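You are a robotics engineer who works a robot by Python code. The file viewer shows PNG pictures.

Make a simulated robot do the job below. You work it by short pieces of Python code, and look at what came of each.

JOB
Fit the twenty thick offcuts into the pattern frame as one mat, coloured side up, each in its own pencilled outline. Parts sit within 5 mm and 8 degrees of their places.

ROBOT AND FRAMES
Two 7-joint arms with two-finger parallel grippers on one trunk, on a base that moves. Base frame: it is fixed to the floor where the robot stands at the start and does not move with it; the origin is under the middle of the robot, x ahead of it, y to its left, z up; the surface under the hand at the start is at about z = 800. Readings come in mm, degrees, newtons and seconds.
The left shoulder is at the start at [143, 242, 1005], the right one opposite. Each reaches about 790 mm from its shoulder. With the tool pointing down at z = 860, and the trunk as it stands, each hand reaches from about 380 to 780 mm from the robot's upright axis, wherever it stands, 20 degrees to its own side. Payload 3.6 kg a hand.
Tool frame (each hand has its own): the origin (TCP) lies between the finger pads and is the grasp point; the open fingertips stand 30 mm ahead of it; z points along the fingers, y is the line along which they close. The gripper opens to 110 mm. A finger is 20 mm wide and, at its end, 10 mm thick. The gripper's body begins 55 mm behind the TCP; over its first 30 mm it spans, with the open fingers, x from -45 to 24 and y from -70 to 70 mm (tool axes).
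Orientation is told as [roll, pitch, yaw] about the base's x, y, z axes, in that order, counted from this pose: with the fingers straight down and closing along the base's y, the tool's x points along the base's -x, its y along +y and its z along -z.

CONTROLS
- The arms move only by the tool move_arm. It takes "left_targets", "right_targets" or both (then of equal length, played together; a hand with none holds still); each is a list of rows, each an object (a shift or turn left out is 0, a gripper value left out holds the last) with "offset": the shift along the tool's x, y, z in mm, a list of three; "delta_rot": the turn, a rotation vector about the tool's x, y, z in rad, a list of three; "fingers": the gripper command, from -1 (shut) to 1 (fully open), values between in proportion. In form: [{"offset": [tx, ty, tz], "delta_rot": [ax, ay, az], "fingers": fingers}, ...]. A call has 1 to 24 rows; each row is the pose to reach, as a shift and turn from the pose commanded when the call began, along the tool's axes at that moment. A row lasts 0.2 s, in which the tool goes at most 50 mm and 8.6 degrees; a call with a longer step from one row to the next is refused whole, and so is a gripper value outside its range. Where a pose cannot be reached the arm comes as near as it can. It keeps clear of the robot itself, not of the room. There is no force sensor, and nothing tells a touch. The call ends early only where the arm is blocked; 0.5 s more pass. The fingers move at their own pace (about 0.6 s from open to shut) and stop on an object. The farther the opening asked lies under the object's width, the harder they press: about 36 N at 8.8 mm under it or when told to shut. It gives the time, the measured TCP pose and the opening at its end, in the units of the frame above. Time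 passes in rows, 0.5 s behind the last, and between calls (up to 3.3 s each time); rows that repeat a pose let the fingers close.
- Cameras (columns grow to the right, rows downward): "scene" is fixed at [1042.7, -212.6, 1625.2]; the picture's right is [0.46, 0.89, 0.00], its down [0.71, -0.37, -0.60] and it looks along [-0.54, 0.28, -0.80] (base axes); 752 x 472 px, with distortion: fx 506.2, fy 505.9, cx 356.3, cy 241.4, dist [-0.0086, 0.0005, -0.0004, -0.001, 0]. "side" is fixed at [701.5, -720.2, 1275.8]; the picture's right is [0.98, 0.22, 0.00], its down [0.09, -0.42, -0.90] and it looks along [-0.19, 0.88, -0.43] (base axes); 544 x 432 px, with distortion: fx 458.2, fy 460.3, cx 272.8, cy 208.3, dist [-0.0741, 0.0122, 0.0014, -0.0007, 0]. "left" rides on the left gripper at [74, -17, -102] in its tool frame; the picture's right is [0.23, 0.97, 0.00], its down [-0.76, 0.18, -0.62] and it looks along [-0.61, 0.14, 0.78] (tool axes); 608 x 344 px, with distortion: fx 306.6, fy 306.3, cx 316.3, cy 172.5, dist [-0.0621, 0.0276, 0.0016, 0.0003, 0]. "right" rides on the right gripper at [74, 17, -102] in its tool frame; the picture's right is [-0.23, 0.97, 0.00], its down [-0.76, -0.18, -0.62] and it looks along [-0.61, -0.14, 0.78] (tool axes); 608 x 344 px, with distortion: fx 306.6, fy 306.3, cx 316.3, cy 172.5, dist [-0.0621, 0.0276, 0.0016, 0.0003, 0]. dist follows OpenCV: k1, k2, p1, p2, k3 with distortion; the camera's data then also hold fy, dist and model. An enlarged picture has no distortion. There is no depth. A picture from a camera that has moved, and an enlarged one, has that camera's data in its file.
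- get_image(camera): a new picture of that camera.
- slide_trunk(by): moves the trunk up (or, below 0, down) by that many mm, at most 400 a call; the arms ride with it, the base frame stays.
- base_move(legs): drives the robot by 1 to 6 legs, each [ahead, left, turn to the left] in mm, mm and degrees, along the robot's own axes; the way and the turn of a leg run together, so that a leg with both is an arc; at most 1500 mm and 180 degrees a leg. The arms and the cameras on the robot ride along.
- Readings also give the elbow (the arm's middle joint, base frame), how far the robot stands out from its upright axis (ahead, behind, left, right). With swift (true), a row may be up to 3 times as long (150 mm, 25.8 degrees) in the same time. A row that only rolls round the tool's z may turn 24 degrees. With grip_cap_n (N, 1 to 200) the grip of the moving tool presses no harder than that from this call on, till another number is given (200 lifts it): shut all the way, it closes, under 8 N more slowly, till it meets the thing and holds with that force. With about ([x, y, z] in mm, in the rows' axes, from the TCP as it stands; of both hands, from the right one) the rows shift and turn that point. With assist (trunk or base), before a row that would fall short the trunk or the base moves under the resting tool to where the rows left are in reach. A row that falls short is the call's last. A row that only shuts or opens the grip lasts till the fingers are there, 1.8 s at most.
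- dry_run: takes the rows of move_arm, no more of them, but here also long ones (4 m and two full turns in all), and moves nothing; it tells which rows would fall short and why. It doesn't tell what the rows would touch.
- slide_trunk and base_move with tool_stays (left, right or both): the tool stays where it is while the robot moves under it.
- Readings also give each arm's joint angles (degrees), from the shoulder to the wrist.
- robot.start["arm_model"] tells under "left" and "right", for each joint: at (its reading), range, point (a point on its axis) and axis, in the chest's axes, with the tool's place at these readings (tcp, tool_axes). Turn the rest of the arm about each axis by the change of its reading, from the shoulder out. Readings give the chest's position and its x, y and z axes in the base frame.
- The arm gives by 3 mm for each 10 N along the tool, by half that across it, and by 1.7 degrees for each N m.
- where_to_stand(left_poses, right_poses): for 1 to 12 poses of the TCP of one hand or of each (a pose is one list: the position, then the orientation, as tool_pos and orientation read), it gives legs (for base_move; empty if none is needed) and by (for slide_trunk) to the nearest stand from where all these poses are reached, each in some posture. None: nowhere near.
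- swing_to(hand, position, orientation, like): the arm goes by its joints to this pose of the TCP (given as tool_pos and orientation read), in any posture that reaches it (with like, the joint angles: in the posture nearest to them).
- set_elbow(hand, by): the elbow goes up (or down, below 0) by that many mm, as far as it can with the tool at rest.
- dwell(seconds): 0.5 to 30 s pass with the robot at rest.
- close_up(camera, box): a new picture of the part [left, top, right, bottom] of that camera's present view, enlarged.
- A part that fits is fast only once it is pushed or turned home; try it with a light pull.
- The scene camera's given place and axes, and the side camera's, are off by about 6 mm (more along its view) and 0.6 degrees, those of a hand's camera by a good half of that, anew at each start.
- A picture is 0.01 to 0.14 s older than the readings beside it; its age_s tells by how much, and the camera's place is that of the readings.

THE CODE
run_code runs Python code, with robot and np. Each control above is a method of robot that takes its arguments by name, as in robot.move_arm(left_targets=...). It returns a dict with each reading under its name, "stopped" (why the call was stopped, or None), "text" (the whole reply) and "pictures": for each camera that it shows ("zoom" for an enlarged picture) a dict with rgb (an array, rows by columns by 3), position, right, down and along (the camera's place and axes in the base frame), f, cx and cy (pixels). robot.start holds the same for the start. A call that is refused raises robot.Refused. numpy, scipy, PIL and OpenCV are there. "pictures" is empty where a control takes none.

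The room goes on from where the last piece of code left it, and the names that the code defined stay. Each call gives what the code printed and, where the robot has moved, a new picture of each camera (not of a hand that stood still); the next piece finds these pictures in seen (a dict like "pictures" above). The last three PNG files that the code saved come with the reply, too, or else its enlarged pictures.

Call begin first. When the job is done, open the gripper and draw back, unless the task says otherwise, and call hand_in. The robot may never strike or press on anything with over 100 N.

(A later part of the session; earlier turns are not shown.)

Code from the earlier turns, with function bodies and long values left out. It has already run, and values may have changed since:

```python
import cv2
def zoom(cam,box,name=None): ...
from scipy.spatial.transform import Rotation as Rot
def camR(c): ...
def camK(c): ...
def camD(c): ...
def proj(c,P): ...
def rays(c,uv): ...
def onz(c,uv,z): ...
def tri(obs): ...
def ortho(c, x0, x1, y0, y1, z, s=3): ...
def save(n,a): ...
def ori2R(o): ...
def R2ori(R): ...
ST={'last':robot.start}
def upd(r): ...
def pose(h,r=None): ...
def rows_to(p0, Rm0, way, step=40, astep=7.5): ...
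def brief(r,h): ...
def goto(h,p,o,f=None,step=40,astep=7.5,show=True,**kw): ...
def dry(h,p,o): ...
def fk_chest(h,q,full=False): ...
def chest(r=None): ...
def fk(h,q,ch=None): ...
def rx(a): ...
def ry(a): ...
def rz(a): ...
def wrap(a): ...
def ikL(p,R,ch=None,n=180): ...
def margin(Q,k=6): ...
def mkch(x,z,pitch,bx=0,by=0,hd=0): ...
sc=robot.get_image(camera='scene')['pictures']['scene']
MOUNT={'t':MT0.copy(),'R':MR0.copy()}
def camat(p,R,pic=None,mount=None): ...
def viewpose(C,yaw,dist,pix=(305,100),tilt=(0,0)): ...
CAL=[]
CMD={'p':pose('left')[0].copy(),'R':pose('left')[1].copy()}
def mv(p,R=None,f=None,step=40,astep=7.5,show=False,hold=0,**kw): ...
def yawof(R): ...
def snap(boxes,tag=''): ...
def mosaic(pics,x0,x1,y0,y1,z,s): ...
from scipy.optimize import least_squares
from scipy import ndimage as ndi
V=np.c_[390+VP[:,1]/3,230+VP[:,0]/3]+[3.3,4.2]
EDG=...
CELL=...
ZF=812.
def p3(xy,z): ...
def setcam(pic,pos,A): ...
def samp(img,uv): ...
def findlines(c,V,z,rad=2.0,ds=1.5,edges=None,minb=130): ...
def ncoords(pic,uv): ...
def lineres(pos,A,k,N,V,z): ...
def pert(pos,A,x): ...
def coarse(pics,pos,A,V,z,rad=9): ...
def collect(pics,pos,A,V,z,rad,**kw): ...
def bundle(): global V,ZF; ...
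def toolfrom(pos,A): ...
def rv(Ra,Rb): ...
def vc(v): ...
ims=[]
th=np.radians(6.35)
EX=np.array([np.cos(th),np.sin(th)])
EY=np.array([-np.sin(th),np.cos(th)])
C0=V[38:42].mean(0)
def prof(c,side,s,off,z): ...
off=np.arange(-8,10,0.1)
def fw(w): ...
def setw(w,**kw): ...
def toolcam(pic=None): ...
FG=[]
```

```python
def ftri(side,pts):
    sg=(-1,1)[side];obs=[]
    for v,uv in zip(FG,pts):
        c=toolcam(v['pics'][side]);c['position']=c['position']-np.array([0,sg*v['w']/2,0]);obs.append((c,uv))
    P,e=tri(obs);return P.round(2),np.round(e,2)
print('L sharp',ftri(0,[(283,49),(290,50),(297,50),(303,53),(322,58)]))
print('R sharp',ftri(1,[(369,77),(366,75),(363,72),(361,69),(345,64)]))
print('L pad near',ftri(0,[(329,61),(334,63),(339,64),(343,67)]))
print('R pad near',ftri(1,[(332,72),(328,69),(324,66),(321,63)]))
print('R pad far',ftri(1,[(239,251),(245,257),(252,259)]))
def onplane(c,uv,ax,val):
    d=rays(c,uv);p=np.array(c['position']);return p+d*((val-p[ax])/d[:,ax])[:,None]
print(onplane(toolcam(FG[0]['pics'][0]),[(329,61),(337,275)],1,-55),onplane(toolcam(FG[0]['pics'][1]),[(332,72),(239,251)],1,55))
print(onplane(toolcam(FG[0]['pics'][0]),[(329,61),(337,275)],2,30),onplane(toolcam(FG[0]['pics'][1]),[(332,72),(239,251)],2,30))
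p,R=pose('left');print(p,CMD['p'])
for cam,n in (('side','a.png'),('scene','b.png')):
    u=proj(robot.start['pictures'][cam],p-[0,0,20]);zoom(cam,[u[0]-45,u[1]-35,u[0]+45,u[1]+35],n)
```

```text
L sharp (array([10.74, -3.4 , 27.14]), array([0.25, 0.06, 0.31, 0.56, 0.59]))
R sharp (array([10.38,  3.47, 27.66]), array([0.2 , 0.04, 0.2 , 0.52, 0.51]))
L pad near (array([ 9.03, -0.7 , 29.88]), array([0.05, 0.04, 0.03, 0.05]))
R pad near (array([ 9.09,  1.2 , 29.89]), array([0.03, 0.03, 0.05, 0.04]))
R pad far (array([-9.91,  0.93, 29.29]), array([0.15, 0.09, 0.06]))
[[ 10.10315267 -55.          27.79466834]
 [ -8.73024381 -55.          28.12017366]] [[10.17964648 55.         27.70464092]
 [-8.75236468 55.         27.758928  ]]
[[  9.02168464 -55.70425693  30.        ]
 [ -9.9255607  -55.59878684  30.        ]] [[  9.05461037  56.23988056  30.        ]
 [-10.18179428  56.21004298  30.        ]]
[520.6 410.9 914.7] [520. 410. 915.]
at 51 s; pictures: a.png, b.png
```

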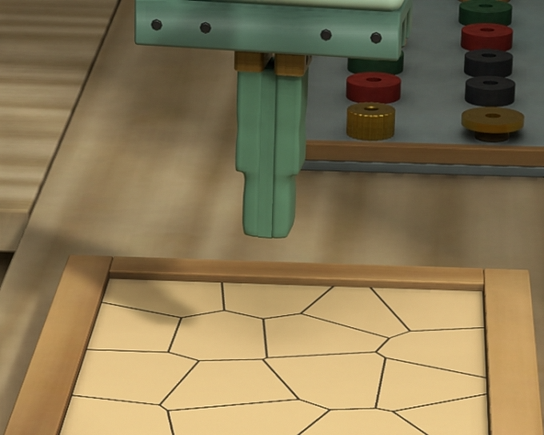

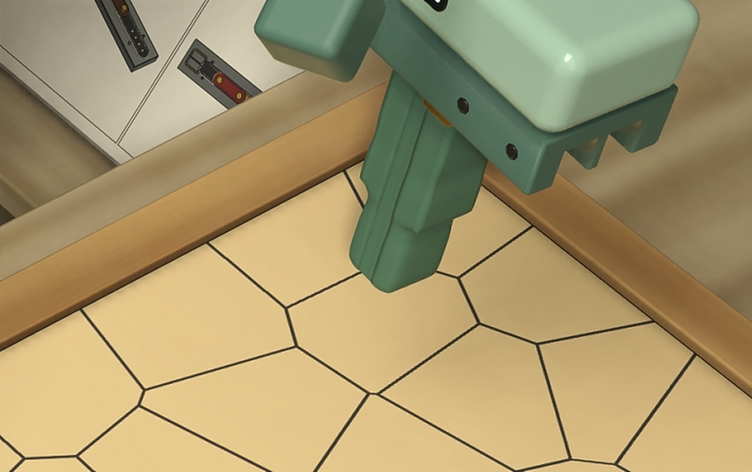

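```python
mv([560,330,980],[0,0,90],f=1)
# frame rectangle
th=np.radians(6.35-0.11);EX2=np.array([np.cos(th),np.sin(th)]);EY2=np.array([-np.sin(th),np.cos(th)])
C1=C0+EX*0.72+EY*0.57
HX,HY=89.55,124.5
L=np.c_[(V-C1)@EX2,(V-C1)@EY2]
# check the sense of the turn with the measured wall feet
for xx,yy in [(-89.05,-115),(-88.55,110),(90.05,-115),(90.45,110)]:
    P=C0+EX*xx+EY*yy;print(((P-C1)@EX2).round(2),end=' ')
print()
SC={}
for cam,box in (('scene',[410,135,600,275]),('side',[245,150,355,220])):
    q=zoom(cam,box);pos,A=np.array(q['position']),camR(q)
    pos=coarse([q],pos,A,V,ZF,rad=20);p0_,A0_=np.array(q['position']),camR(q)
    for rad in (3,1.5,1):
        k,N=collect([q],pos,A,V,ZF,rad,minb=90)
        s=least_squares(lambda x:np.r_[lineres(*pert(pos,A,x),k,N,V,ZF)/0.3,(pos+x[:3]-p0_)/6,x[3:]/0.6],np.zeros(6),loss='soft_l1');pos,A=pert(pos,A,s.x)
    print(cam,len(k),np.median(np.abs(s.fun))*0.3,pos-p0_,rv(A.T,A0_.T));SC[cam]=(pos,A)
def fz(cam,box): return setcam(zoom(cam,[float(b) for b in box]),*SC[cam])
T=[fz('scene',b) for b in ([180,205,380,330],[320,205,520,330],[180,290,380,415],[320,290,520,415],[220,347,420,472])]
ZP=822.
TO=mosaic(T,440,860,-300,200,ZP,2);save('a.png',TO)
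```

```text
-89.55 -89.48 89.55 89.52 
scene 693 0.01398837124594188 [ -7.43865275   5.4563443  -12.18570027] [-0.19759278  0.5297129  -0.15011433]
side 625 0.015633892115909376 [-1.74009548  4.89123247 -3.92598681] [-0.09898171  0.09764244 -0.16815185]
at 52 s; pictures: scene, left, side, a.png
```

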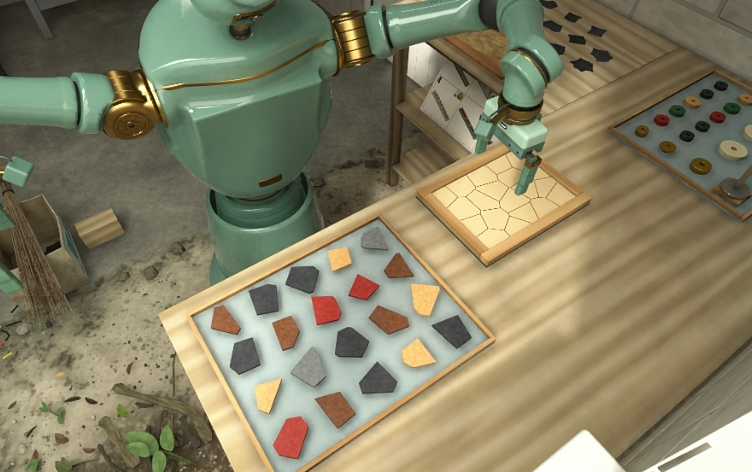

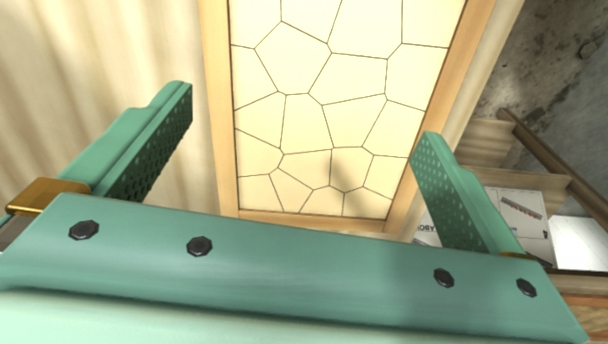

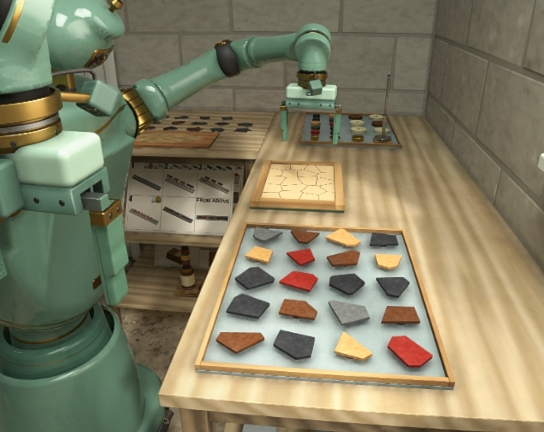

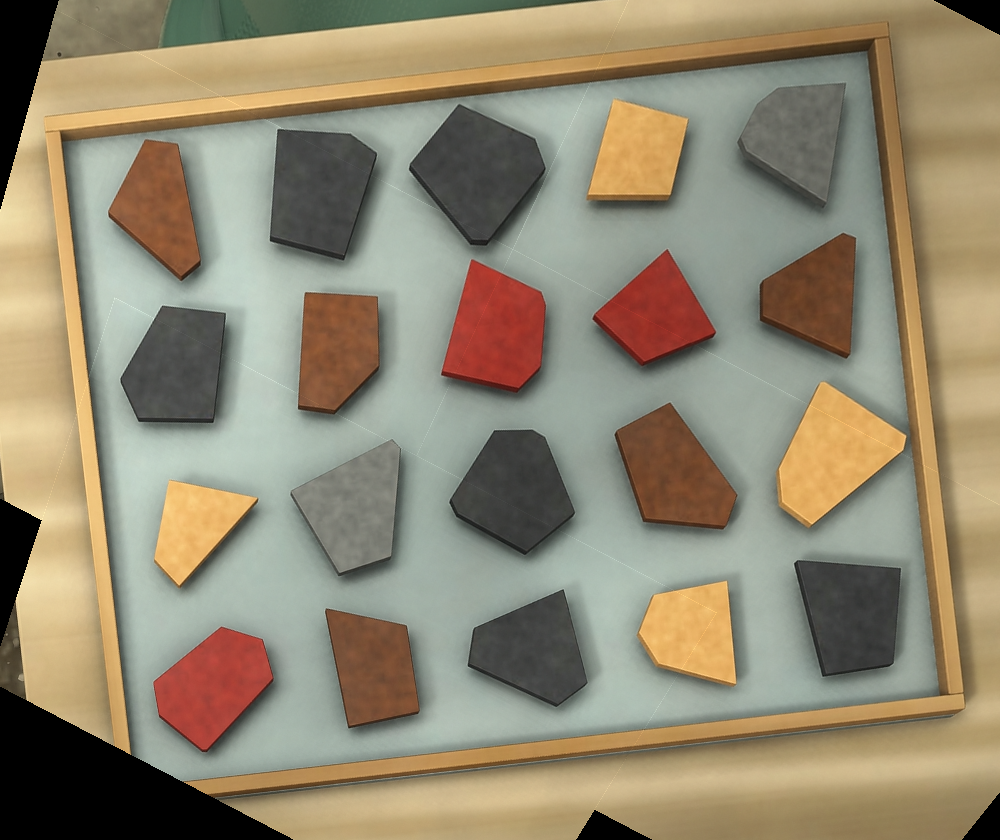

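```python
from scipy.optimize import linear_sum_assignment
PP=[[(147,139),(178,144),(201,261),(182,276),(108,213)],[(278,129),(352,134),(377,152),(345,256),(270,238)],[(460,104),(534,138),(545,167),(486,240),(471,241),(410,167)],[(614,99),(688,119),(669,195),(587,195)],[(778,88),(845,83),(825,203),(744,155),(738,140),(754,105)],
[(162,306),(225,313),(214,418),(138,418),(121,379)],[(305,293),(378,296),(378,366),(334,410),(299,406)],[(472,260),(542,291),(546,305),(541,366),(519,388),(442,371)],[(667,250),(716,332),(643,360),(593,316)],[(844,233),(856,238),(849,352),(760,315),(761,282)],
[(170,480),(258,497),(179,584),(154,558)],[(393,439),(400,447),(391,555),(340,573),(291,492)],[(495,430),(533,430),(546,437),(575,512),(526,551),(450,501),(453,492)],[(670,403),(737,494),(725,525),(644,519),(615,432)],[(822,381),(905,434),(904,446),(809,524),(781,501),(778,483)],
[(221,627),(263,639),(273,677),(205,750),(159,711),(154,684)],[(326,609),(407,625),(418,710),(349,725)],[(563,590),(587,682),(556,704),(469,661),(473,628)],[(727,580),(736,682),(657,664),(638,633),(653,594)],[(795,560),(901,568),(893,662),(824,674)]]
def ccw(P):
    P=np.array(P,float);a=np.sum(P[:,0]*np.roll(P[:,1],-1)-P[:,1]*np.roll(P[:,0],-1));return P if a>0 else P[::-1].copy()
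def area(P): return 0.5*np.sum(P[:,0]*np.roll(P[:,1],-1)-P[:,1]*np.roll(P[:,0],-1))
def cen(P):
    Q=np.roll(P,-1,0);c=P[:,0]*Q[:,1]-P[:,1]*Q[:,0];return ((P+Q)*c[:,None]).sum(0)/(3*c.sum())
PP=[ccw(np.c_[440+np.array(p)[:,1]/2,-300+np.array(p)[:,0]/2]) for p in PP]
# put boundary vertices on the rectangle
L=np.c_[(V-C1)@EX2,(V-C1)@EY2]
for i,j in EDG:
    if j>=24:
        ax=0 if abs(abs(L[j,0])-HX)<abs(abs(L[j,1])-HY) else 1
        val=np.sign(L[j,ax])*(HX,HY)[ax];L[j]=L[i]+(L[j]-L[i])*(val-L[i,ax])/(L[j,ax]-L[i,ax])
L[38:42]=[(-HX,-HY),(-HX,HY),(HX,HY),(HX,-HY)]
V=C1+L[:,:1]*EX2+L[:,1:]*EY2
CP=[ccw(V[c]) for c in CELL]
AN=np.radians(np.arange(360));DIR=np.c_[np.cos(AN),np.sin(AN)]
def supp(P): return ((P-cen(P))@DIR.T).max(0)
def lines(P):
    t=np.roll(P,-1,0)-P;t/=np.linalg.norm(t,axis=1)[:,None];n=np.c_[t[:,1],-t[:,0]];return n,(n*P).sum(1)
def radial(P):
    n,d=lines(P-cen(P));c=DIR@n.T;return np.where(c>1e-6,d/np.maximum(c,1e-6),1e9).min(1)
RC=[radial(c) for c in CP];RP=[radial(p) for p in PP]
def best(a,b):
    D=np.array([np.roll(b,k)-a for k in range(360)]);e=np.sqrt(D.var(1)+0.3*(D.mean(1)-1.5)**2);k=e.argmin();return e[k],k,D[k].mean()
M=np.array([[best(a,b) for b in RC] for a in RP]);Mm=np.array([[best(a[::-1],b) for b in RC] for a in RP])
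ri,ci=linear_sum_assignment(M[...,0])
for i,j in zip(ri,ci):
    o=np.argsort(M[i,:,0]);print('piece',i,'cell',j,M[i,j].round(2),'best/2nd',o[:2],M[i,o[:2],0].round(2),'mirror',Mm[i,:,0].argmin(),Mm[i,:,0].min().round(2),len(PP[i]),len(CP[j]))
P2C=dict(zip(ri.tolist(),ci.tolist()))
```

```text
piece 0 cell 14 [ 0.56 76.    0.89] best/2nd [14  6] [0.56 3.06] mirror 14 1.99 5 5
piece 1 cell 2 [ 0.53 80.    0.62] best/2nd [2 4] [0.53 2.19] mirror 2 1.11 5 5
piece 2 cell 5 [  0.65 314.     0.92] best/2nd [ 5 11] [0.65 2.37] mirror 5 1.34 6 6
piece 3 cell 0 [  0.48 338.     0.75] best/2nd [ 0 10] [0.48 2.28] mirror 0 1.9 4 4
piece 4 cell 18 [ 0.79 75.    0.28] best/2nd [18 17] [0.79 2.07] mirror 18 1.78 6 6
piece 5 cell 4 [  0.45 348.     0.78] best/2nd [4 2] [0.45 1.84] mirror 1 1.77 5 5
piece 6 cell 15 [  0.44 261.     0.82] best/2nd [15  8] [0.44 2.26] mirror 3 1.7 5 5
piece 7 cell 1 [ 0.47 69.    0.73] best/2nd [1 2] [0.47 1.76] mirror 4 1.81 6 6
piece 8 cell 10 [  0.42 306.     1.06] best/2nd [10  9] [0.42 2.07] mirror 10 1.55 4 4
piece 9 cell 17 [  0.76 264.     0.98] best/2nd [17 13] [0.76 1.68] mirror 18 1.9 5 5
piece 10 cell 16 [ 0.4  42.    0.91] best/2nd [16 14] [0.4  2.77] mirror 14 3.12 4 4
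piece 11 cell 7 [  0.31 273.     1.19] best/2nd [ 7 13] [0.31 2.45] mirror 13 2.25 5 5
piece 12 cell 11 [ 0.59 72.    1.13] best/2nd [11  5] [0.59 2.07] mirror 11 1.68 7 7
piece 13 cell 6 [ 0.61 12.    0.64] best/2nd [6 3] [0.61 2.77] mirror 15 2.6 5 5
piece 14 cell 12 [ 0.93 36.    1.83] best/2nd [12  8] [0.93 2.96] mirror 12 1.5 6 7
piece 15 cell 8 [ 0.36 36.    1.35] best/2nd [ 8 15] [0.36 2.31] mirror 8 1.01 6 7
piece 16 cell 3 [ 0.42 95.    0.95] best/2nd [3 1] [0.42 2.3 ] mirror 15 1.72 4 4
piece 17 cell 13 [  0.39 272.     1.07] best/2nd [13 17] [0.39 2.25] mirror 13 1.04 5 5
piece 18 cell 9 [  0.65 359.     0.54] best/2nd [ 9 10] [0.65 1.89] mirror 9 1.77 5 5
piece 19 cell 19 [ 0.77 79.    0.3 ] best/2nd [19  2] [0.77 2.17] mirror 2 2.0 4 4
at 52 s; pictures: none, as the robot has not moved
```

```python
rc=robot.get_image(camera='right')['pictures']['right']
print('broom top',tri([(rc,(22,160)),(sc,(4,178))]),'box corner',tri([(rc,(127,76)),(sc,(42,196))]))
def basepose():
    c,C=chest();hd=np.degrees(np.arctan2(-C[0,1],C[1,1]));return c[:2]-124.5*np.array([np.cos(np.radians(hd)),np.sin(np.radians(hd))]),hd
def base_to(b,hd):
    assert b[0]*0.994+b[1]*0.111<=82 and -220<=b[1]<=140 and -45<=hd<=30 and CMD['p'][2]>885
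    b0,h0=basepose();d=np.array(b,float)-b0;dh=hd-h0
    if np.linalg.norm(d)<12 and abs(dh)<2: return
    # one arc: the way runs along the turning axes
    a=np.radians(dh);k=1 if abs(a)<1e-6 else (a/2)/np.sin(a/2)
    dl=k*(rz(-np.radians(h0)-a/2)[:2,:2]@d)
    r=upd(robot.base_move(legs=[[float(dl[0]),float(dl[1]),float(dh)]]))
    CMD['p'],CMD['R']=pose('left')
    if r['stopped']: print(r['text']);raise RuntimeError('base stopped')
    return r
print(basepose())
r=base_to([20,-40],-25);print(r['text']);print(basepose())
```

```text
broom top (array([ 240.66949238, -456.50898459, 1013.39396202]), [8.55217284450768, 8.552172844507686]) box corner (array([ 394.0354451 , -394.91513188, 1078.69380385]), [3.5086986564895297, 3.508698656489601])
(array([-4.69999938, -0.01245   ]), np.float64(0.005729577932209639))
time_s: 53.5
left_tool_pos: [672.6, 21.4, 979.7]
left_orientation: [0.1, -0.1, 65.0]
left_gripper_width: 109.7
left_joint angles: [140.7, 54.0, -106.5, 92.1, -113.9, 122.5, -95.5]
left_elbow: [516.1, 259.6, 1117.8]
right_tool_pos: [243.7, -639.7, 1080.3]
right_orientation: [-0.1, 0.2, -115.1]
right_gripper_width: 110.0
right_joint angles: [9.6, 116.8, 33.4, 93.8, -113.6, 138.8, -124.1]
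right_elbow: [-22.1, -583.6, 1167.2]
trunk travel left (down, up): [-137.0, 626.0]
robot x, y, heading: [27.7, -45.2, -24.6]
stands out: [632.0, 314.0, 549.0, 585.0]
chest position: [133.4, -90.2, 1023.2]
chest axes: [[0.8556, -0.3986, -0.3302], [0.4223, 0.9064, 0.0003], [0.2992, -0.1397, 0.9439]]
(array([ 20.54745848, -37.62097497]), np.float64(-24.981239606216047))
at 53 s; pictures: scene, right, left, side
```

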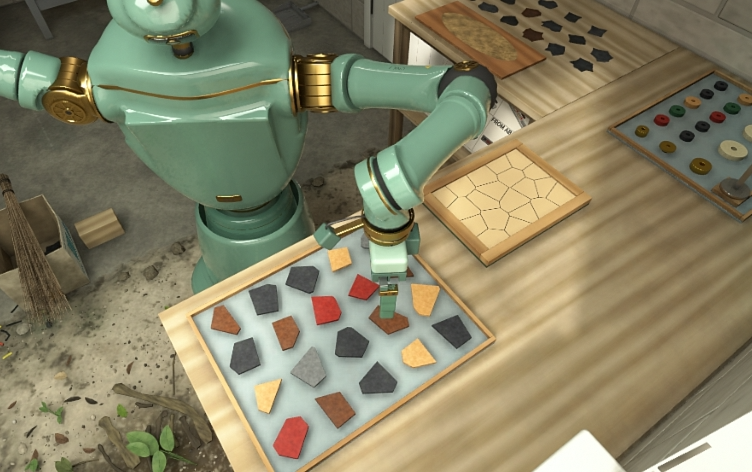

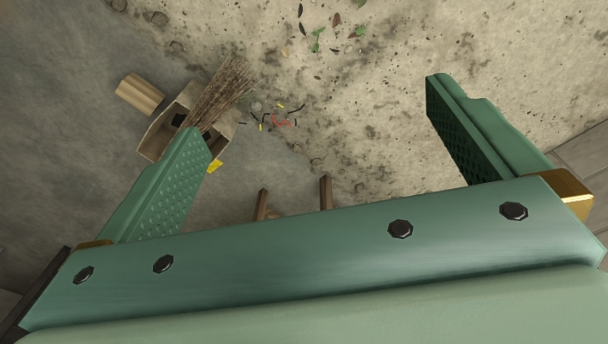

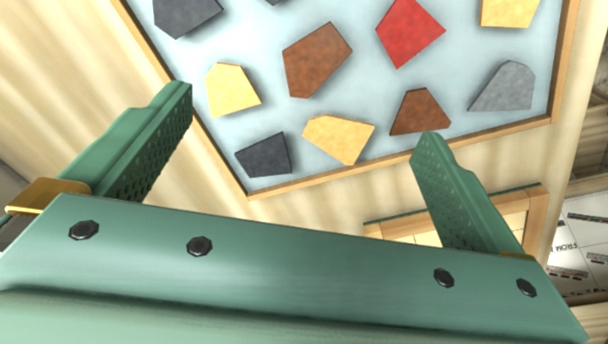

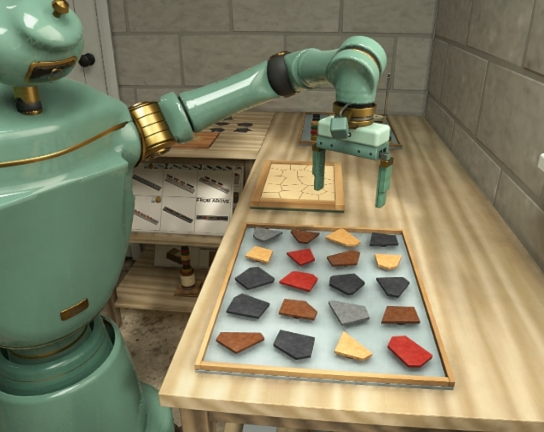

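```python
def occluded(Pt,w,m=1.0):
    # Pt: points in the tool frame; True where a finger or the body hides them
    o=MOUNT['t'];d=Pt-o;hid=np.zeros(Pt.shape[:-1],bool)
    boxes=[([-48,-75,-90],[26,75,-53])]
    for sg in (-1,1):
        for (y0,y1,z1) in ((0,10.5,29.9),(0,15.5,16),(0,19,-5)):
            ys=sorted([sg*(w/2+y0),sg*(w/2+y1)]);boxes.append(([-10.5,ys[0]+.25,-60],[10.2,ys[1]+.25,z1]))
    for lo,hi in boxes:
        lo=np.array(lo,float)-[m,m,0];hi=np.array(hi,float)+[m,m,m*0.5]
        with np.errstate(divide='ignore',invalid='ignore'):
            t1=(lo-o)/d;t2=(hi-o)/d
        tn=np.minimum(t1,t2).max(-1);tf=np.maximum(t1,t2).min(-1)
        hid|=(tn<tf)&(tn<1)&(tf>0)
    return hid
def boxfor(P3,p,R,pad=8):
    u=proj(camat(p,R),P3);lo=u.min(0)-pad;hi=u.max(0)+pad
    return np.r_[lo,hi]
def clipbox(b): return [max(0,b[0]),max(0,b[1]),min(608,b[2]),min(344,b[3])]
def yawnear(y):
    # unwrap help: current yaw in the joint's own range
    hd=basepose()[1];q7=ST['last']['left_joint angles'][6];y0=yawof(CMD['R'])
    return y0
def turn_mv(p,yaw,**kw):
    # turn the way that keeps joint 7 inside its range
    q7=ST['last']['left_joint angles'][6];y0=yawof(CMD['R']);d=wrap(yaw-y0)
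    R=ori2R([0,0,yaw]);Q,E=ikL(p,R);q=np.array(ST['last']['left_joint angles'])
    qt=Q[np.abs(Q[:,:6]-q[:6]).sum(1).argmin()]
    d+=360*np.round((qt[6]-q7-d)/360)
    n=int(abs(d)//100)+1;p0=CMD['p'].copy()
    for i in range(1,n+1): r=mv(p0+(np.array(p)-p0)*i/n,[0,0,y0+d*i/n],**(kw if i==n else {}))
    return r
SUR=[]
def survey(C,yaw,dist=250):
    p,R=viewpose([C[0],C[1],ZP],yaw,dist)
    turn_mv(p,yaw);p,R=pose('left');ids=[];bx=[]
    for i,P in enumerate(PP):
        P3=p3(P,ZP);b=boxfor(P3,p,R)
        if b[0]>0 and b[1]>-4 and b[2]<608 and not occluded((P3-p)@R,110,2).any(): ids.append(i);bx.append(clipbox(b))
    v=snap(bx);v['ids']=ids;SUR.append(v);print(yaw,p,ids,ST['last']['left_joint angles'])
for C,yaw in [((600,40),65),((700,50),65),((700,-80),65),((570,-90),65),((570,-90),155),((700,-80),135),((660,40),155),((550,20),155),((550,20),245),((690,50),245),((690,-60),245),((570,-90),245)]:
    survey(C,yaw)
v=SUR[0];save('a.png',np.vstack([np.hstack([q['rgb'] for q in v['pics'][i:i+2]]) for i in (0,2)]))
```

```text
65 [589.2   9.3 947.2] [3, 8, 9, 17] [137.2, 59.8, -101.0, 114.3, -112.2, 119.1, -76.2]
65 [689.   19.2 948.4] [4, 13, 14, 18] [135.5, 53.4, -105.7, 90.2, -114.3, 118.1, -94.3]
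65 [ 687.5 -110.2  947.4] [2, 3, 12, 17] [129.8, 32.7, -101.5, 75.9, -111.8, 115.7, -86.4]
65 [ 558.7 -121.6  948.8] [2, 6, 7] [130.0, 37.4, -93.7, 105.7, -110.4, 115.5, -60.0]
155 [ 600.9 -100.9  948.5] [0, 1, 2, 7] [124.3, 40.4, -88.0, 99.9, -119.3, 123.2, 18.2]
135 [ 726.3 -100.9  949.6] [0, 5, 11, 12, 17] [126.6, 30.8, -98.2, 65.1, -117.4, 119.5, -26.2]
155 [690.3  27.1 947.8] [6, 8, 13] [130.4, 55.3, -98.1, 90.3, -120.8, 123.4, -7.8]
155 [581.3   8.6 949.7] [1, 3, 4, 8] [129.6, 60.3, -91.1, 115.8, -117.8, 125.3, 12.9]
245 [562.5  51.4 948.6] [3, 7, 8, 16] [120.8, 68.8, -78.6, 122.5, -124.3, 134.6, 96.6]
245 [702.7  82.6 949.7] [13, 18] [123.7, 61.7, -87.7, 88.9, -132.0, 133.0, 69.5]
245 [702.4 -28.7 949.5] [11, 12] [120.3, 45.7, -84.5, 82.7, -131.9, 131.4, 80.4]
245 [582.7 -56.8 948.2] [1, 2, 6, 7, 15] [117.3, 47.9, -77.7, 109.5, -127.8, 133.1, 104.8]
at 72 s; pictures: scene, left, side, a.png
```

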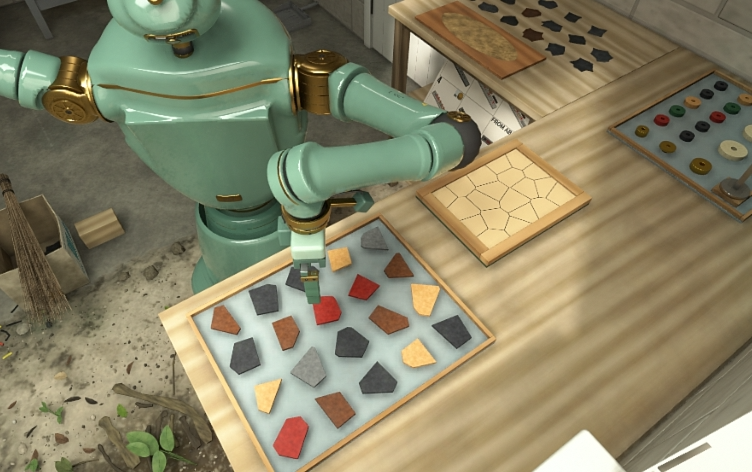

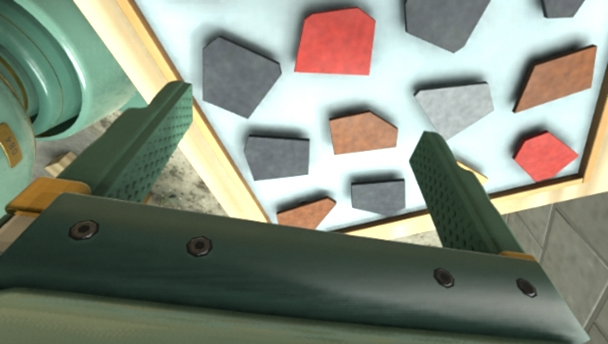

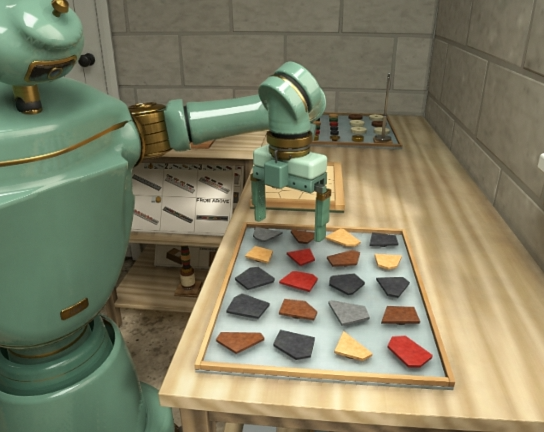

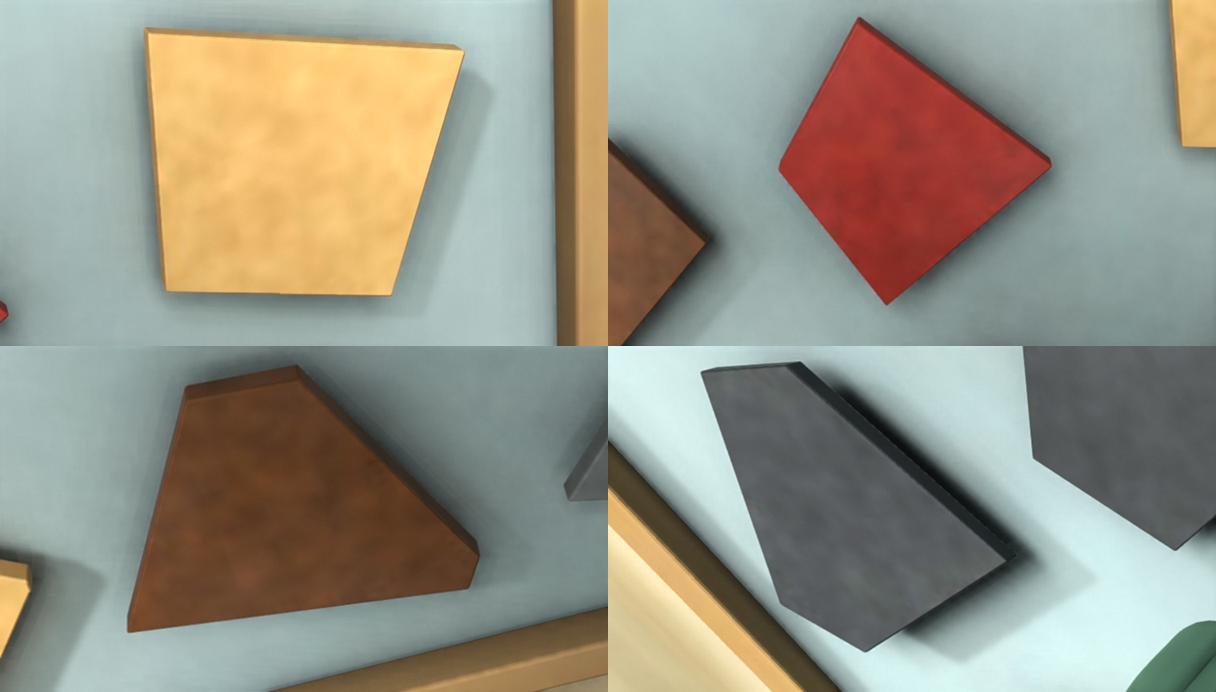

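```python
def inset(P,g):
    n,d=lines(P);d=d-g
    Q=np.array([[-1e3,-1e3],[1e3,-1e3],[1e3,1e3],[-1e3,1e3]],float)+P.mean(0)
    for ni,di in zip(n,d):
        s=Q@ni-di;o=[]
        for a in range(len(Q)):
            b=(a+1)%len(Q)
            if s[a]<=0:o.append(Q[a])
            if s[a]*s[b]<0:o.append(Q[a]+(Q[b]-Q[a])*s[a]/(s[a]-s[b]))
        Q=np.array(o)
    return Q
CC=[cen(c) for c in CP]
def r2(a): a=np.radians(a);return np.array([[np.cos(a),-np.sin(a)],[np.sin(a),np.cos(a)]])
GAP=0.8;TH=5.0
SHAPE={i:inset(CP[j]-CC[j],GAP) for i,j in P2C.items()}   # local axes = as it lies in its cell
# piece pose on the tray: x,y,angle
PT={i:np.r_[cen(PP[i]),wrap(-M[i,j,1])] for i,j in P2C.items()}
def prep(pic):
    if 'fl' not in pic: pic['fl']=[ndi.gaussian_filter(pic['rgb'][...,k].astype(np.float32),0.8) for k in range(3)]
    return pic['fl']
def edge_samples(S,Rp,tp,campos,th,ds=2.0,crease=False,end=1.5):
    # S local polygon; top face at local z=0, bottom at -th. returns edge id, level, local point, local normal
    n,d=lines(S);cl=Rp.T@(campos-tp);out=[]
    for k in range(len(S)):
        a,b=S[k],S[(k+1)%len(S)];Ln=np.linalg.norm(b-a)
        if Ln<2*end+1: continue
        fac=(n[k]@cl[:2]-d[k])/cl[2]
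        lv=[0] if fac<0 else ([1,0] if crease and fac*th>1.2 else [1])
        for l in lv:
            for s in np.arange(end,Ln-end,ds): out.append((k,l,*(a+(b-a)*s/Ln),-th*l,*n[k],0,fac))
    return np.array(out)
def edge_prof(c,E,Rp,tp,off):
    Pl=E[:,None,2:5]+off[None,:,None]*E[:,None,5:8];T=np.c_[-E[:,6],E[:,5],0*E[:,5]][:,None,:]
    fl=prep(c);I=0
    for e in (-.6,0,.6):
        uv=proj(c,(Pl+e*T)@Rp.T+tp);I=I+np.stack([samp(f,uv) for f in fl],-1)/3
    I=np.sqrt(np.maximum(I,0)+8)*20
    return np.linalg.norm(np.gradient(I,off,axis=1),axis=2)
def find_edges(c,S,Rp,tp,th,rad,hide=None,crease=False,gmin=12):
    E=edge_samples(S,Rp,tp,np.array(c['position']),th,crease=crease)
    if hide is not None: E=E[~hide(E[:,2:5]@Rp.T+tp)]
    off=np.arange(-rad-.1,rad+.101,0.05);G=edge_prof(c,E,Rp,tp,off);ok=~np.isnan(G).any(1);E=E[ok];G=G[ok]
    m=G.argmax(1);ok=(m>1)&(m<len(off)-2)&(G.max(1)>gmin);E,G,m=E[ok],G[ok],m[ok];i=np.arange(len(m))
    a,b,cc=G[i,m-2],G[i,m],G[i,m+2];o=off[m]+0.1*0.5*(a-cc)/np.minimum(a-2*b+cc,-1e-6)
    uv=proj(c,(E[:,2:5]+o[:,None]*E[:,5:8])@Rp.T+tp)
    return {'k':E[:,0].astype(int),'l':E[:,1],'N':ncoords(c,uv),'g':b,'uv':uv,'fac':E[:,8]}
def edge_res(o,pos,A,n,d,Rp,tp,th):
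    cl=Rp.T@(pos-tp);D=o['N']@A@Rp;P=cl[:2]+D[:,:2]*((-th*o['l']-cl[2])/D[:,2])[:,None]
    return (P*n[o['k']]).sum(1)-d[o['k']]
def coarse_piece(c,S,Rp,tp,th,rad=4,arad=4,hide=None):
    E=edge_samples(S,Rp,tp,np.array(c['position']),th)
    if hide is not None: E=E[~hide(E[:,2:5]@Rp.T+tp)]
    Rr=rad*1.42+np.radians(arad)*40+1
    off=np.arange(-Rr,Rr,0.1);G=np.nan_to_num(edge_prof(c,E,Rp,tp,off));G=np.sqrt(ndi.gaussian_filter1d(G,3,axis=1))
    g=np.arange(-rad,rad+.01,0.25);X=np.stack(np.meshgrid(g,g,np.arange(-arad,arad+.01,0.5),indexing='ij'),-1).reshape(-1,3)
    J=np.c_[E[:,5],E[:,6],np.radians(-E[:,3]*E[:,5]+E[:,2]*E[:,6])]
    idx=np.clip(np.round((X@J.T+Rr)/0.1).astype(int),0,len(off)-1);sc_=G[np.arange(len(E))[None],idx].mean(1);x=X[sc_.argmax()]
    return Rp@rz(np.radians(x[2])),tp+Rp@[x[0],x[1],0]
def fit_piece(c,S,Rp,tp,th,hide=None,free='xyr',rads=(1.0,0.5),prior=None,crease=False):
    n,d=lines(S);pos,A=np.array(c['position']),camR(c)
    idx=['xyzabr'.index(a) for a in free]
    def app(x):
        y=np.zeros(6);y[idx]=x;return Rp@Rot.from_rotvec(np.radians(y[3:])).as_matrix(),tp+Rp@y[:3]
    for rad in rads:
        o=find_edges(c,S,Rp,tp,th,rad,hide,crease)
        s=least_squares(lambda x:edge_res(o,pos,A,n,d,*app(x),th),np.zeros(len(idx)),loss='cauchy',f_scale=0.15)
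        Rp,tp=app(s.x)
    o['res']=s.fun;return Rp,tp,o
def draw_prism(c,S,Rp,tp,th,o=None,img=None,col=(0,255,0)):
    img=np.ascontiguousarray(c['rgb'].copy()) if img is None else img
    for z,cl in ((-th,(0,120,255)),(0,col)):
        u=proj(c,p3(S,z)@Rp.T+tp);cv2.polylines(img,[np.round(u*16).astype(np.int32)],True,cl,1,cv2.LINE_AA,4)
    if o is not None:
        for u in o['uv']: cv2.circle(img,tuple(np.round(u).astype(int).tolist()),1,(255,0,255),-1)
    return img
ims=[];FIT=[]
for vi,v in enumerate(SUR):
    for i,q in zip(v['ids'],v['pics']):
        prep(q);c=camat(v['p'],v['R'],q);Rp,tp=rz(np.radians(PT[i][2])),np.r_[PT[i][:2],ZP]
        Rp,tp=coarse_piece(c,SHAPE[i],Rp,tp,TH,6,4);Rp,tp,o=fit_piece(c,SHAPE[i],Rp,tp,TH)
        FIT.append((vi,i,c,Rp,tp,o));ims.append(draw_prism(c,SHAPE[i],Rp,tp,TH,o))
for vi,i,c,Rp,tp,o in sorted(FIT,key=lambda f:f[1]):
    print(i,vi,(tp[:2]-PT[i][:2]).round(1),wrap(np.degrees(np.arctan2(Rp[1,0],Rp[0,0]))-PT[i][2]).round(1),len(o['k']),np.median(np.abs(o['res'])).round(2),'view dir',((tp-c['position'])[:2]/(c['position'][2]-ZP)).round(2))
save('a.png',np.vstack([np.hstack(ims[i:i+2]) for i in (0,2,4)]))
```

```text
0 4 [ 0.2 -6.6] 5.5 30 0.24 view dir [-0.57 -0.48]
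0 5 [ 4.5 -5.8] 3.9 32 0.21 view dir [-1.06 -0.37]
1 4 [ 0.5 -1.6] -6.8 59 0.06 view dir [-0.61 -0.1 ]
1 7 [-0.2 -0.5] -6.7 56 0.08 view dir [-0.52 -0.58]
1 11 [-0.4  0.5] -6.5 53 0.03 view dir [-0.29 -0.69]
2 2 [-1.2 -1. ] 7.7 41 0.22 view dir [-0.65  0.54]
2 3 [-4.8 -3.3] 3.4 32 0.18 view dir [-0.09  0.57]
2 4 [-0.5  1.2] 3.7 37 0.32 view dir [-0.65  0.26]
2 11 [-2.   2.7] 3.7 28 0.18 view dir [-0.34 -0.33]
3 0 [-1.2  1.6] 0.4 17 0.11 view dir [-0.25  0.37]
3 2 [ 3.  -0.1] -5.9 17 0.09 view dir [-0.67  0.89]
3 7 [0.6 1.5] 3.3 22 0.18 view dir [-0.6   0.13]
3 8 [-6.8  4.3] -5.2 21 0.15 view dir [-0.31 -0.44]
4 1 [-2.  -5.6] 2.8 24 0.18 view dir [-0.73  0.64]
4 7 [-3.6 -3.6] 7.0 26 0.04 view dir [-0.66  0.46]
5 5 [3.8 1.1] -4.2 27 0.32 view dir [-0.71 -0.3 ]
6 3 [ 1. -1.] -3.4 17 0.23 view dir [0.33 0.27]
6 6 [4.4 5.4] -3.3 26 0.16 view dir [-0.64 -0.6 ]
6 11 [1.5 4.9] -5.8 27 0.24 view dir [ 0.07 -0.63]
7 3 [-2.5  3.4] -0.6 19 0.22 view dir [0.27 0.64]
7 4 [-0.   5.3] -3.2 22 0.12 view dir [-0.3   0.32]
7 8 [1.7 6.3] 5.3 24 0.23 view dir [ 0.12 -0.75]
7 11 [-0.2  6.9] -1.4 23 0.15 view dir [ 0.02 -0.26]
8 0 [-0.  -0.6] -4.8 37 0.19 view dir [0.11 0.4 ]
8 6 [ 1.3 -0.4] -6.8 54 0.04 view dir [-0.73  0.08]
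8 7 [-0.4 -0.3] -6.9 44 0.03 view dir [-0.25  0.16]
8 8 [0.  0.1] -6.8 44 0.01 view dir [ 0.07 -0.42]
9 0 [3.1 5. ] -5.1 20 0.08 view dir [0.08 0.78]
11 5 [ 5.8 -0.4] -3.5 25 0.04 view dir [-0.39  0.08]
11 10 [5.5 1.4] -3.3 22 0.1 view dir [-0.09 -0.72]
12 2 [-1.7 -5.5] 5.1 42 0.08 view dir [0.05 0.6 ]
12 5 [ 0.8 -4.8] 5.2 35 0.05 view dir [-0.45  0.41]
12 10 [2.5 0.4] 5.2 46 0.04 view dir [-0.15 -0.37]
13 1 [-1.3 -3.6] 6.0 30 0.21 view dir [0.01 0.38]
13 6 [-1.7 -2.8] 5.7 26 0.15 view dir [-0.39  0.11]
13 9 [0.3 3.4] 5.0 23 0.22 view dir [-0.2 -0.5]
14 1 [4.5 4.1] 4.1 14 0.11 view dir [-0.    0.77]
15 11 [7.  0.2] -3.9 22 0.18 view dir [ 0.84 -0.92]
16 8 [-3.1  3.3] 5.1 34 0.15 view dir [ 0.84 -1.03]
17 0 [ 4.4 -6.3] 3.3 29 0.2 view dir [0.88 0.1 ]
17 2 [ 4.7 -5.8] 1.8 23 0.26 view dir [0.44 0.64]
17 5 [4.  6.2] 1.6 23 0.13 view dir [-0.09  0.5 ]
18 1 [ 0.3 -0.2] -2.1 78 0.03 view dir [0.37 0.44]
18 9 [0.  1.1] -2.3 78 0.08 view dir [ 0.15 -0.48]
at 72 s; pictures: a.png
```

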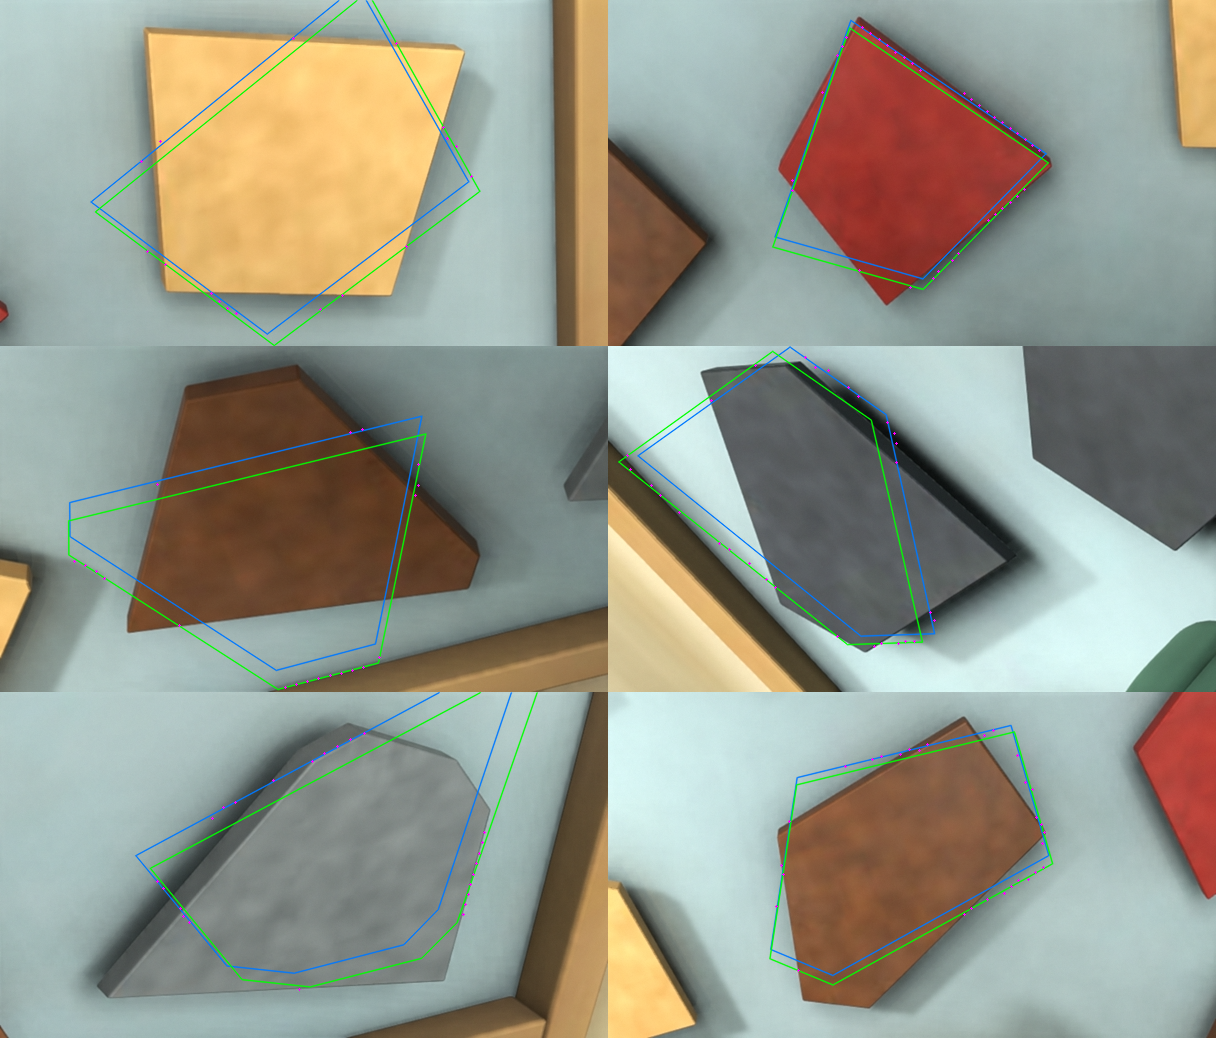

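```python
PT={i:np.r_[cen(PP[i]),wrap(M[i,j,1])] for i,j in P2C.items()}
def angof(Rp): return np.degrees(np.arctan2(Rp[1,0],Rp[0,0]))
ims=[];FIT=[]
for vi,v in enumerate(SUR):
    for i,q in zip(v['ids'],v['pics']):
        prep(q);c=camat(v['p'],v['R'],q);Rp,tp=rz(np.radians(PT[i][2])),np.r_[PT[i][:2],ZP]
        Rp,tp=coarse_piece(c,SHAPE[i],Rp,tp,TH,5,4);Rp,tp,o=fit_piece(c,SHAPE[i],Rp,tp,TH)
        FIT.append((vi,i,c,Rp,tp,o));ims.append(draw_prism(c,SHAPE[i],Rp,tp,TH,o))
for vi,i,c,Rp,tp,o in sorted(FIT,key=lambda f:f[1]):
    print(i,vi,(tp[:2]-PT[i][:2]).round(1),wrap(angof(Rp)-PT[i][2]).round(1),len(o['k']),np.median(np.abs(o['res'])).round(2),'view dir',((tp-c['position'])[:2]/(c['position'][2]-ZP)).round(2))
save('a.png',np.vstack([np.hstack(ims[i:i+2]) for i in (0,2,4)]))
```

```text
0 4 [-0.6 -0.9] -0.1 82 0.04 view dir [-0.58 -0.45]
0 5 [ 0.5 -2.2] 0.1 56 0.03 view dir [-1.07 -0.36]
1 4 [-0.4 -1.3] -0.4 63 0.02 view dir [-0.61 -0.1 ]
1 7 [-1.2 -0.2] -0.2 94 0.07 view dir [-0.53 -0.57]
1 11 [-1.5  0.8] -0.1 90 0.08 view dir [-0.3  -0.69]
2 2 [-0.2 -2.7] 0.6 67 0.04 view dir [-0.64  0.53]
2 3 [-2.8 -3.3] 0.4 72 0.09 view dir [-0.08  0.57]
2 4 [-0.1 -1.7] 0.3 60 0.07 view dir [-0.65  0.25]
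2 11 [-1.4  0.6] 0.5 79 0.14 view dir [-0.34 -0.33]
3 0 [-0.3 -1.6] 0.5 79 0.13 view dir [-0.25  0.36]
3 2 [-0.6 -3. ] 0.6 79 0.11 view dir [-0.69  0.88]
3 7 [-1.2 -0.6] 0.7 79 0.06 view dir [-0.61  0.12]
3 8 [-1.   0.4] 0.7 71 0.02 view dir [-0.28 -0.46]
4 1 [0.4 0.2] -0.4 85 0.06 view dir [-0.72  0.67]
4 7 [-1.7 -0. ] -0.5 84 0.07 view dir [-0.65  0.47]
5 5 [ 0.3 -2.1] -0.9 86 0.1 view dir [-0.72 -0.32]
6 3 [-2.9 -3.4] -0.6 82 0.1 view dir [0.31 0.26]
6 6 [0.9 0.3] -0.5 73 0.06 view dir [-0.65 -0.62]
6 11 [-1.7  0.9] -0.5 75 0.04 view dir [ 0.05 -0.64]
7 3 [-3.1 -3.9] 0.0 79 0.08 view dir [0.27 0.61]
7 4 [-0.6 -2.2] -0.0 86 0.06 view dir [-0.3   0.29]
7 8 [-1.2  0.3] 0.1 87 0.07 view dir [ 0.11 -0.77]
7 11 [-2.   0.1] 0.1 72 0.04 view dir [ 0.01 -0.29]
8 0 [-1.3 -1.5] -0.4 58 0.06 view dir [0.1 0.4]
8 6 [ 0.9 -1.3] -0.3 56 0.02 view dir [-0.73  0.08]
8 7 [-1.3 -0.6] -0.4 81 0.04 view dir [-0.26  0.16]
8 8 [-1.3  0.4] -0.3 81 0.07 view dir [ 0.07 -0.42]
9 0 [-1.2 -2.7] -0.2 59 0.02 view dir [0.06 0.75]
11 5 [ 0.4 -2.3] -0.7 90 0.07 view dir [-0.41  0.07]
11 10 [-0.1 -0.2] -0.9 84 0.16 view dir [-0.12 -0.73]
12 2 [-1.4 -3.6] 2.3 64 0.08 view dir [0.06 0.61]
12 5 [ 1.3 -3. ] 2.3 84 0.05 view dir [-0.45  0.42]
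12 10 [ 0.9 -1. ] 2.0 84 0.08 view dir [-0.16 -0.38]
13 1 [ 0.2 -0.2] -0.6 90 0.09 view dir [0.02 0.4 ]
13 6 [ 0.1 -0.9] -0.7 64 0.05 view dir [-0.38  0.12]
13 9 [0.1 1.3] -0.8 90 0.11 view dir [-0.2  -0.51]
14 1 [ 0.5 -1.5] 0.1 78 0.05 view dir [-0.02  0.75]
15 11 [ 0.5 -2.4] -0.0 72 0.1 view dir [ 0.81 -0.93]
16 8 [-1.4  0.8] 0.0 78 0.08 view dir [ 0.85 -1.04]
17 0 [-4.1 -2.1] 1.0 57 0.05 view dir [0.84 0.12]
17 2 [-2.8 -3.2] 1.0 61 0.03 view dir [0.41 0.65]
17 5 [ 0.3 -2.5] 1.0 86 0.03 view dir [-0.1   0.46]
18 1 [ 0.3 -0.2] -0.1 78 0.03 view dir [0.37 0.44]
18 9 [0.  1.1] -0.3 78 0.08 view dir [ 0.15 -0.48]
at 72 s; pictures: a.png
```

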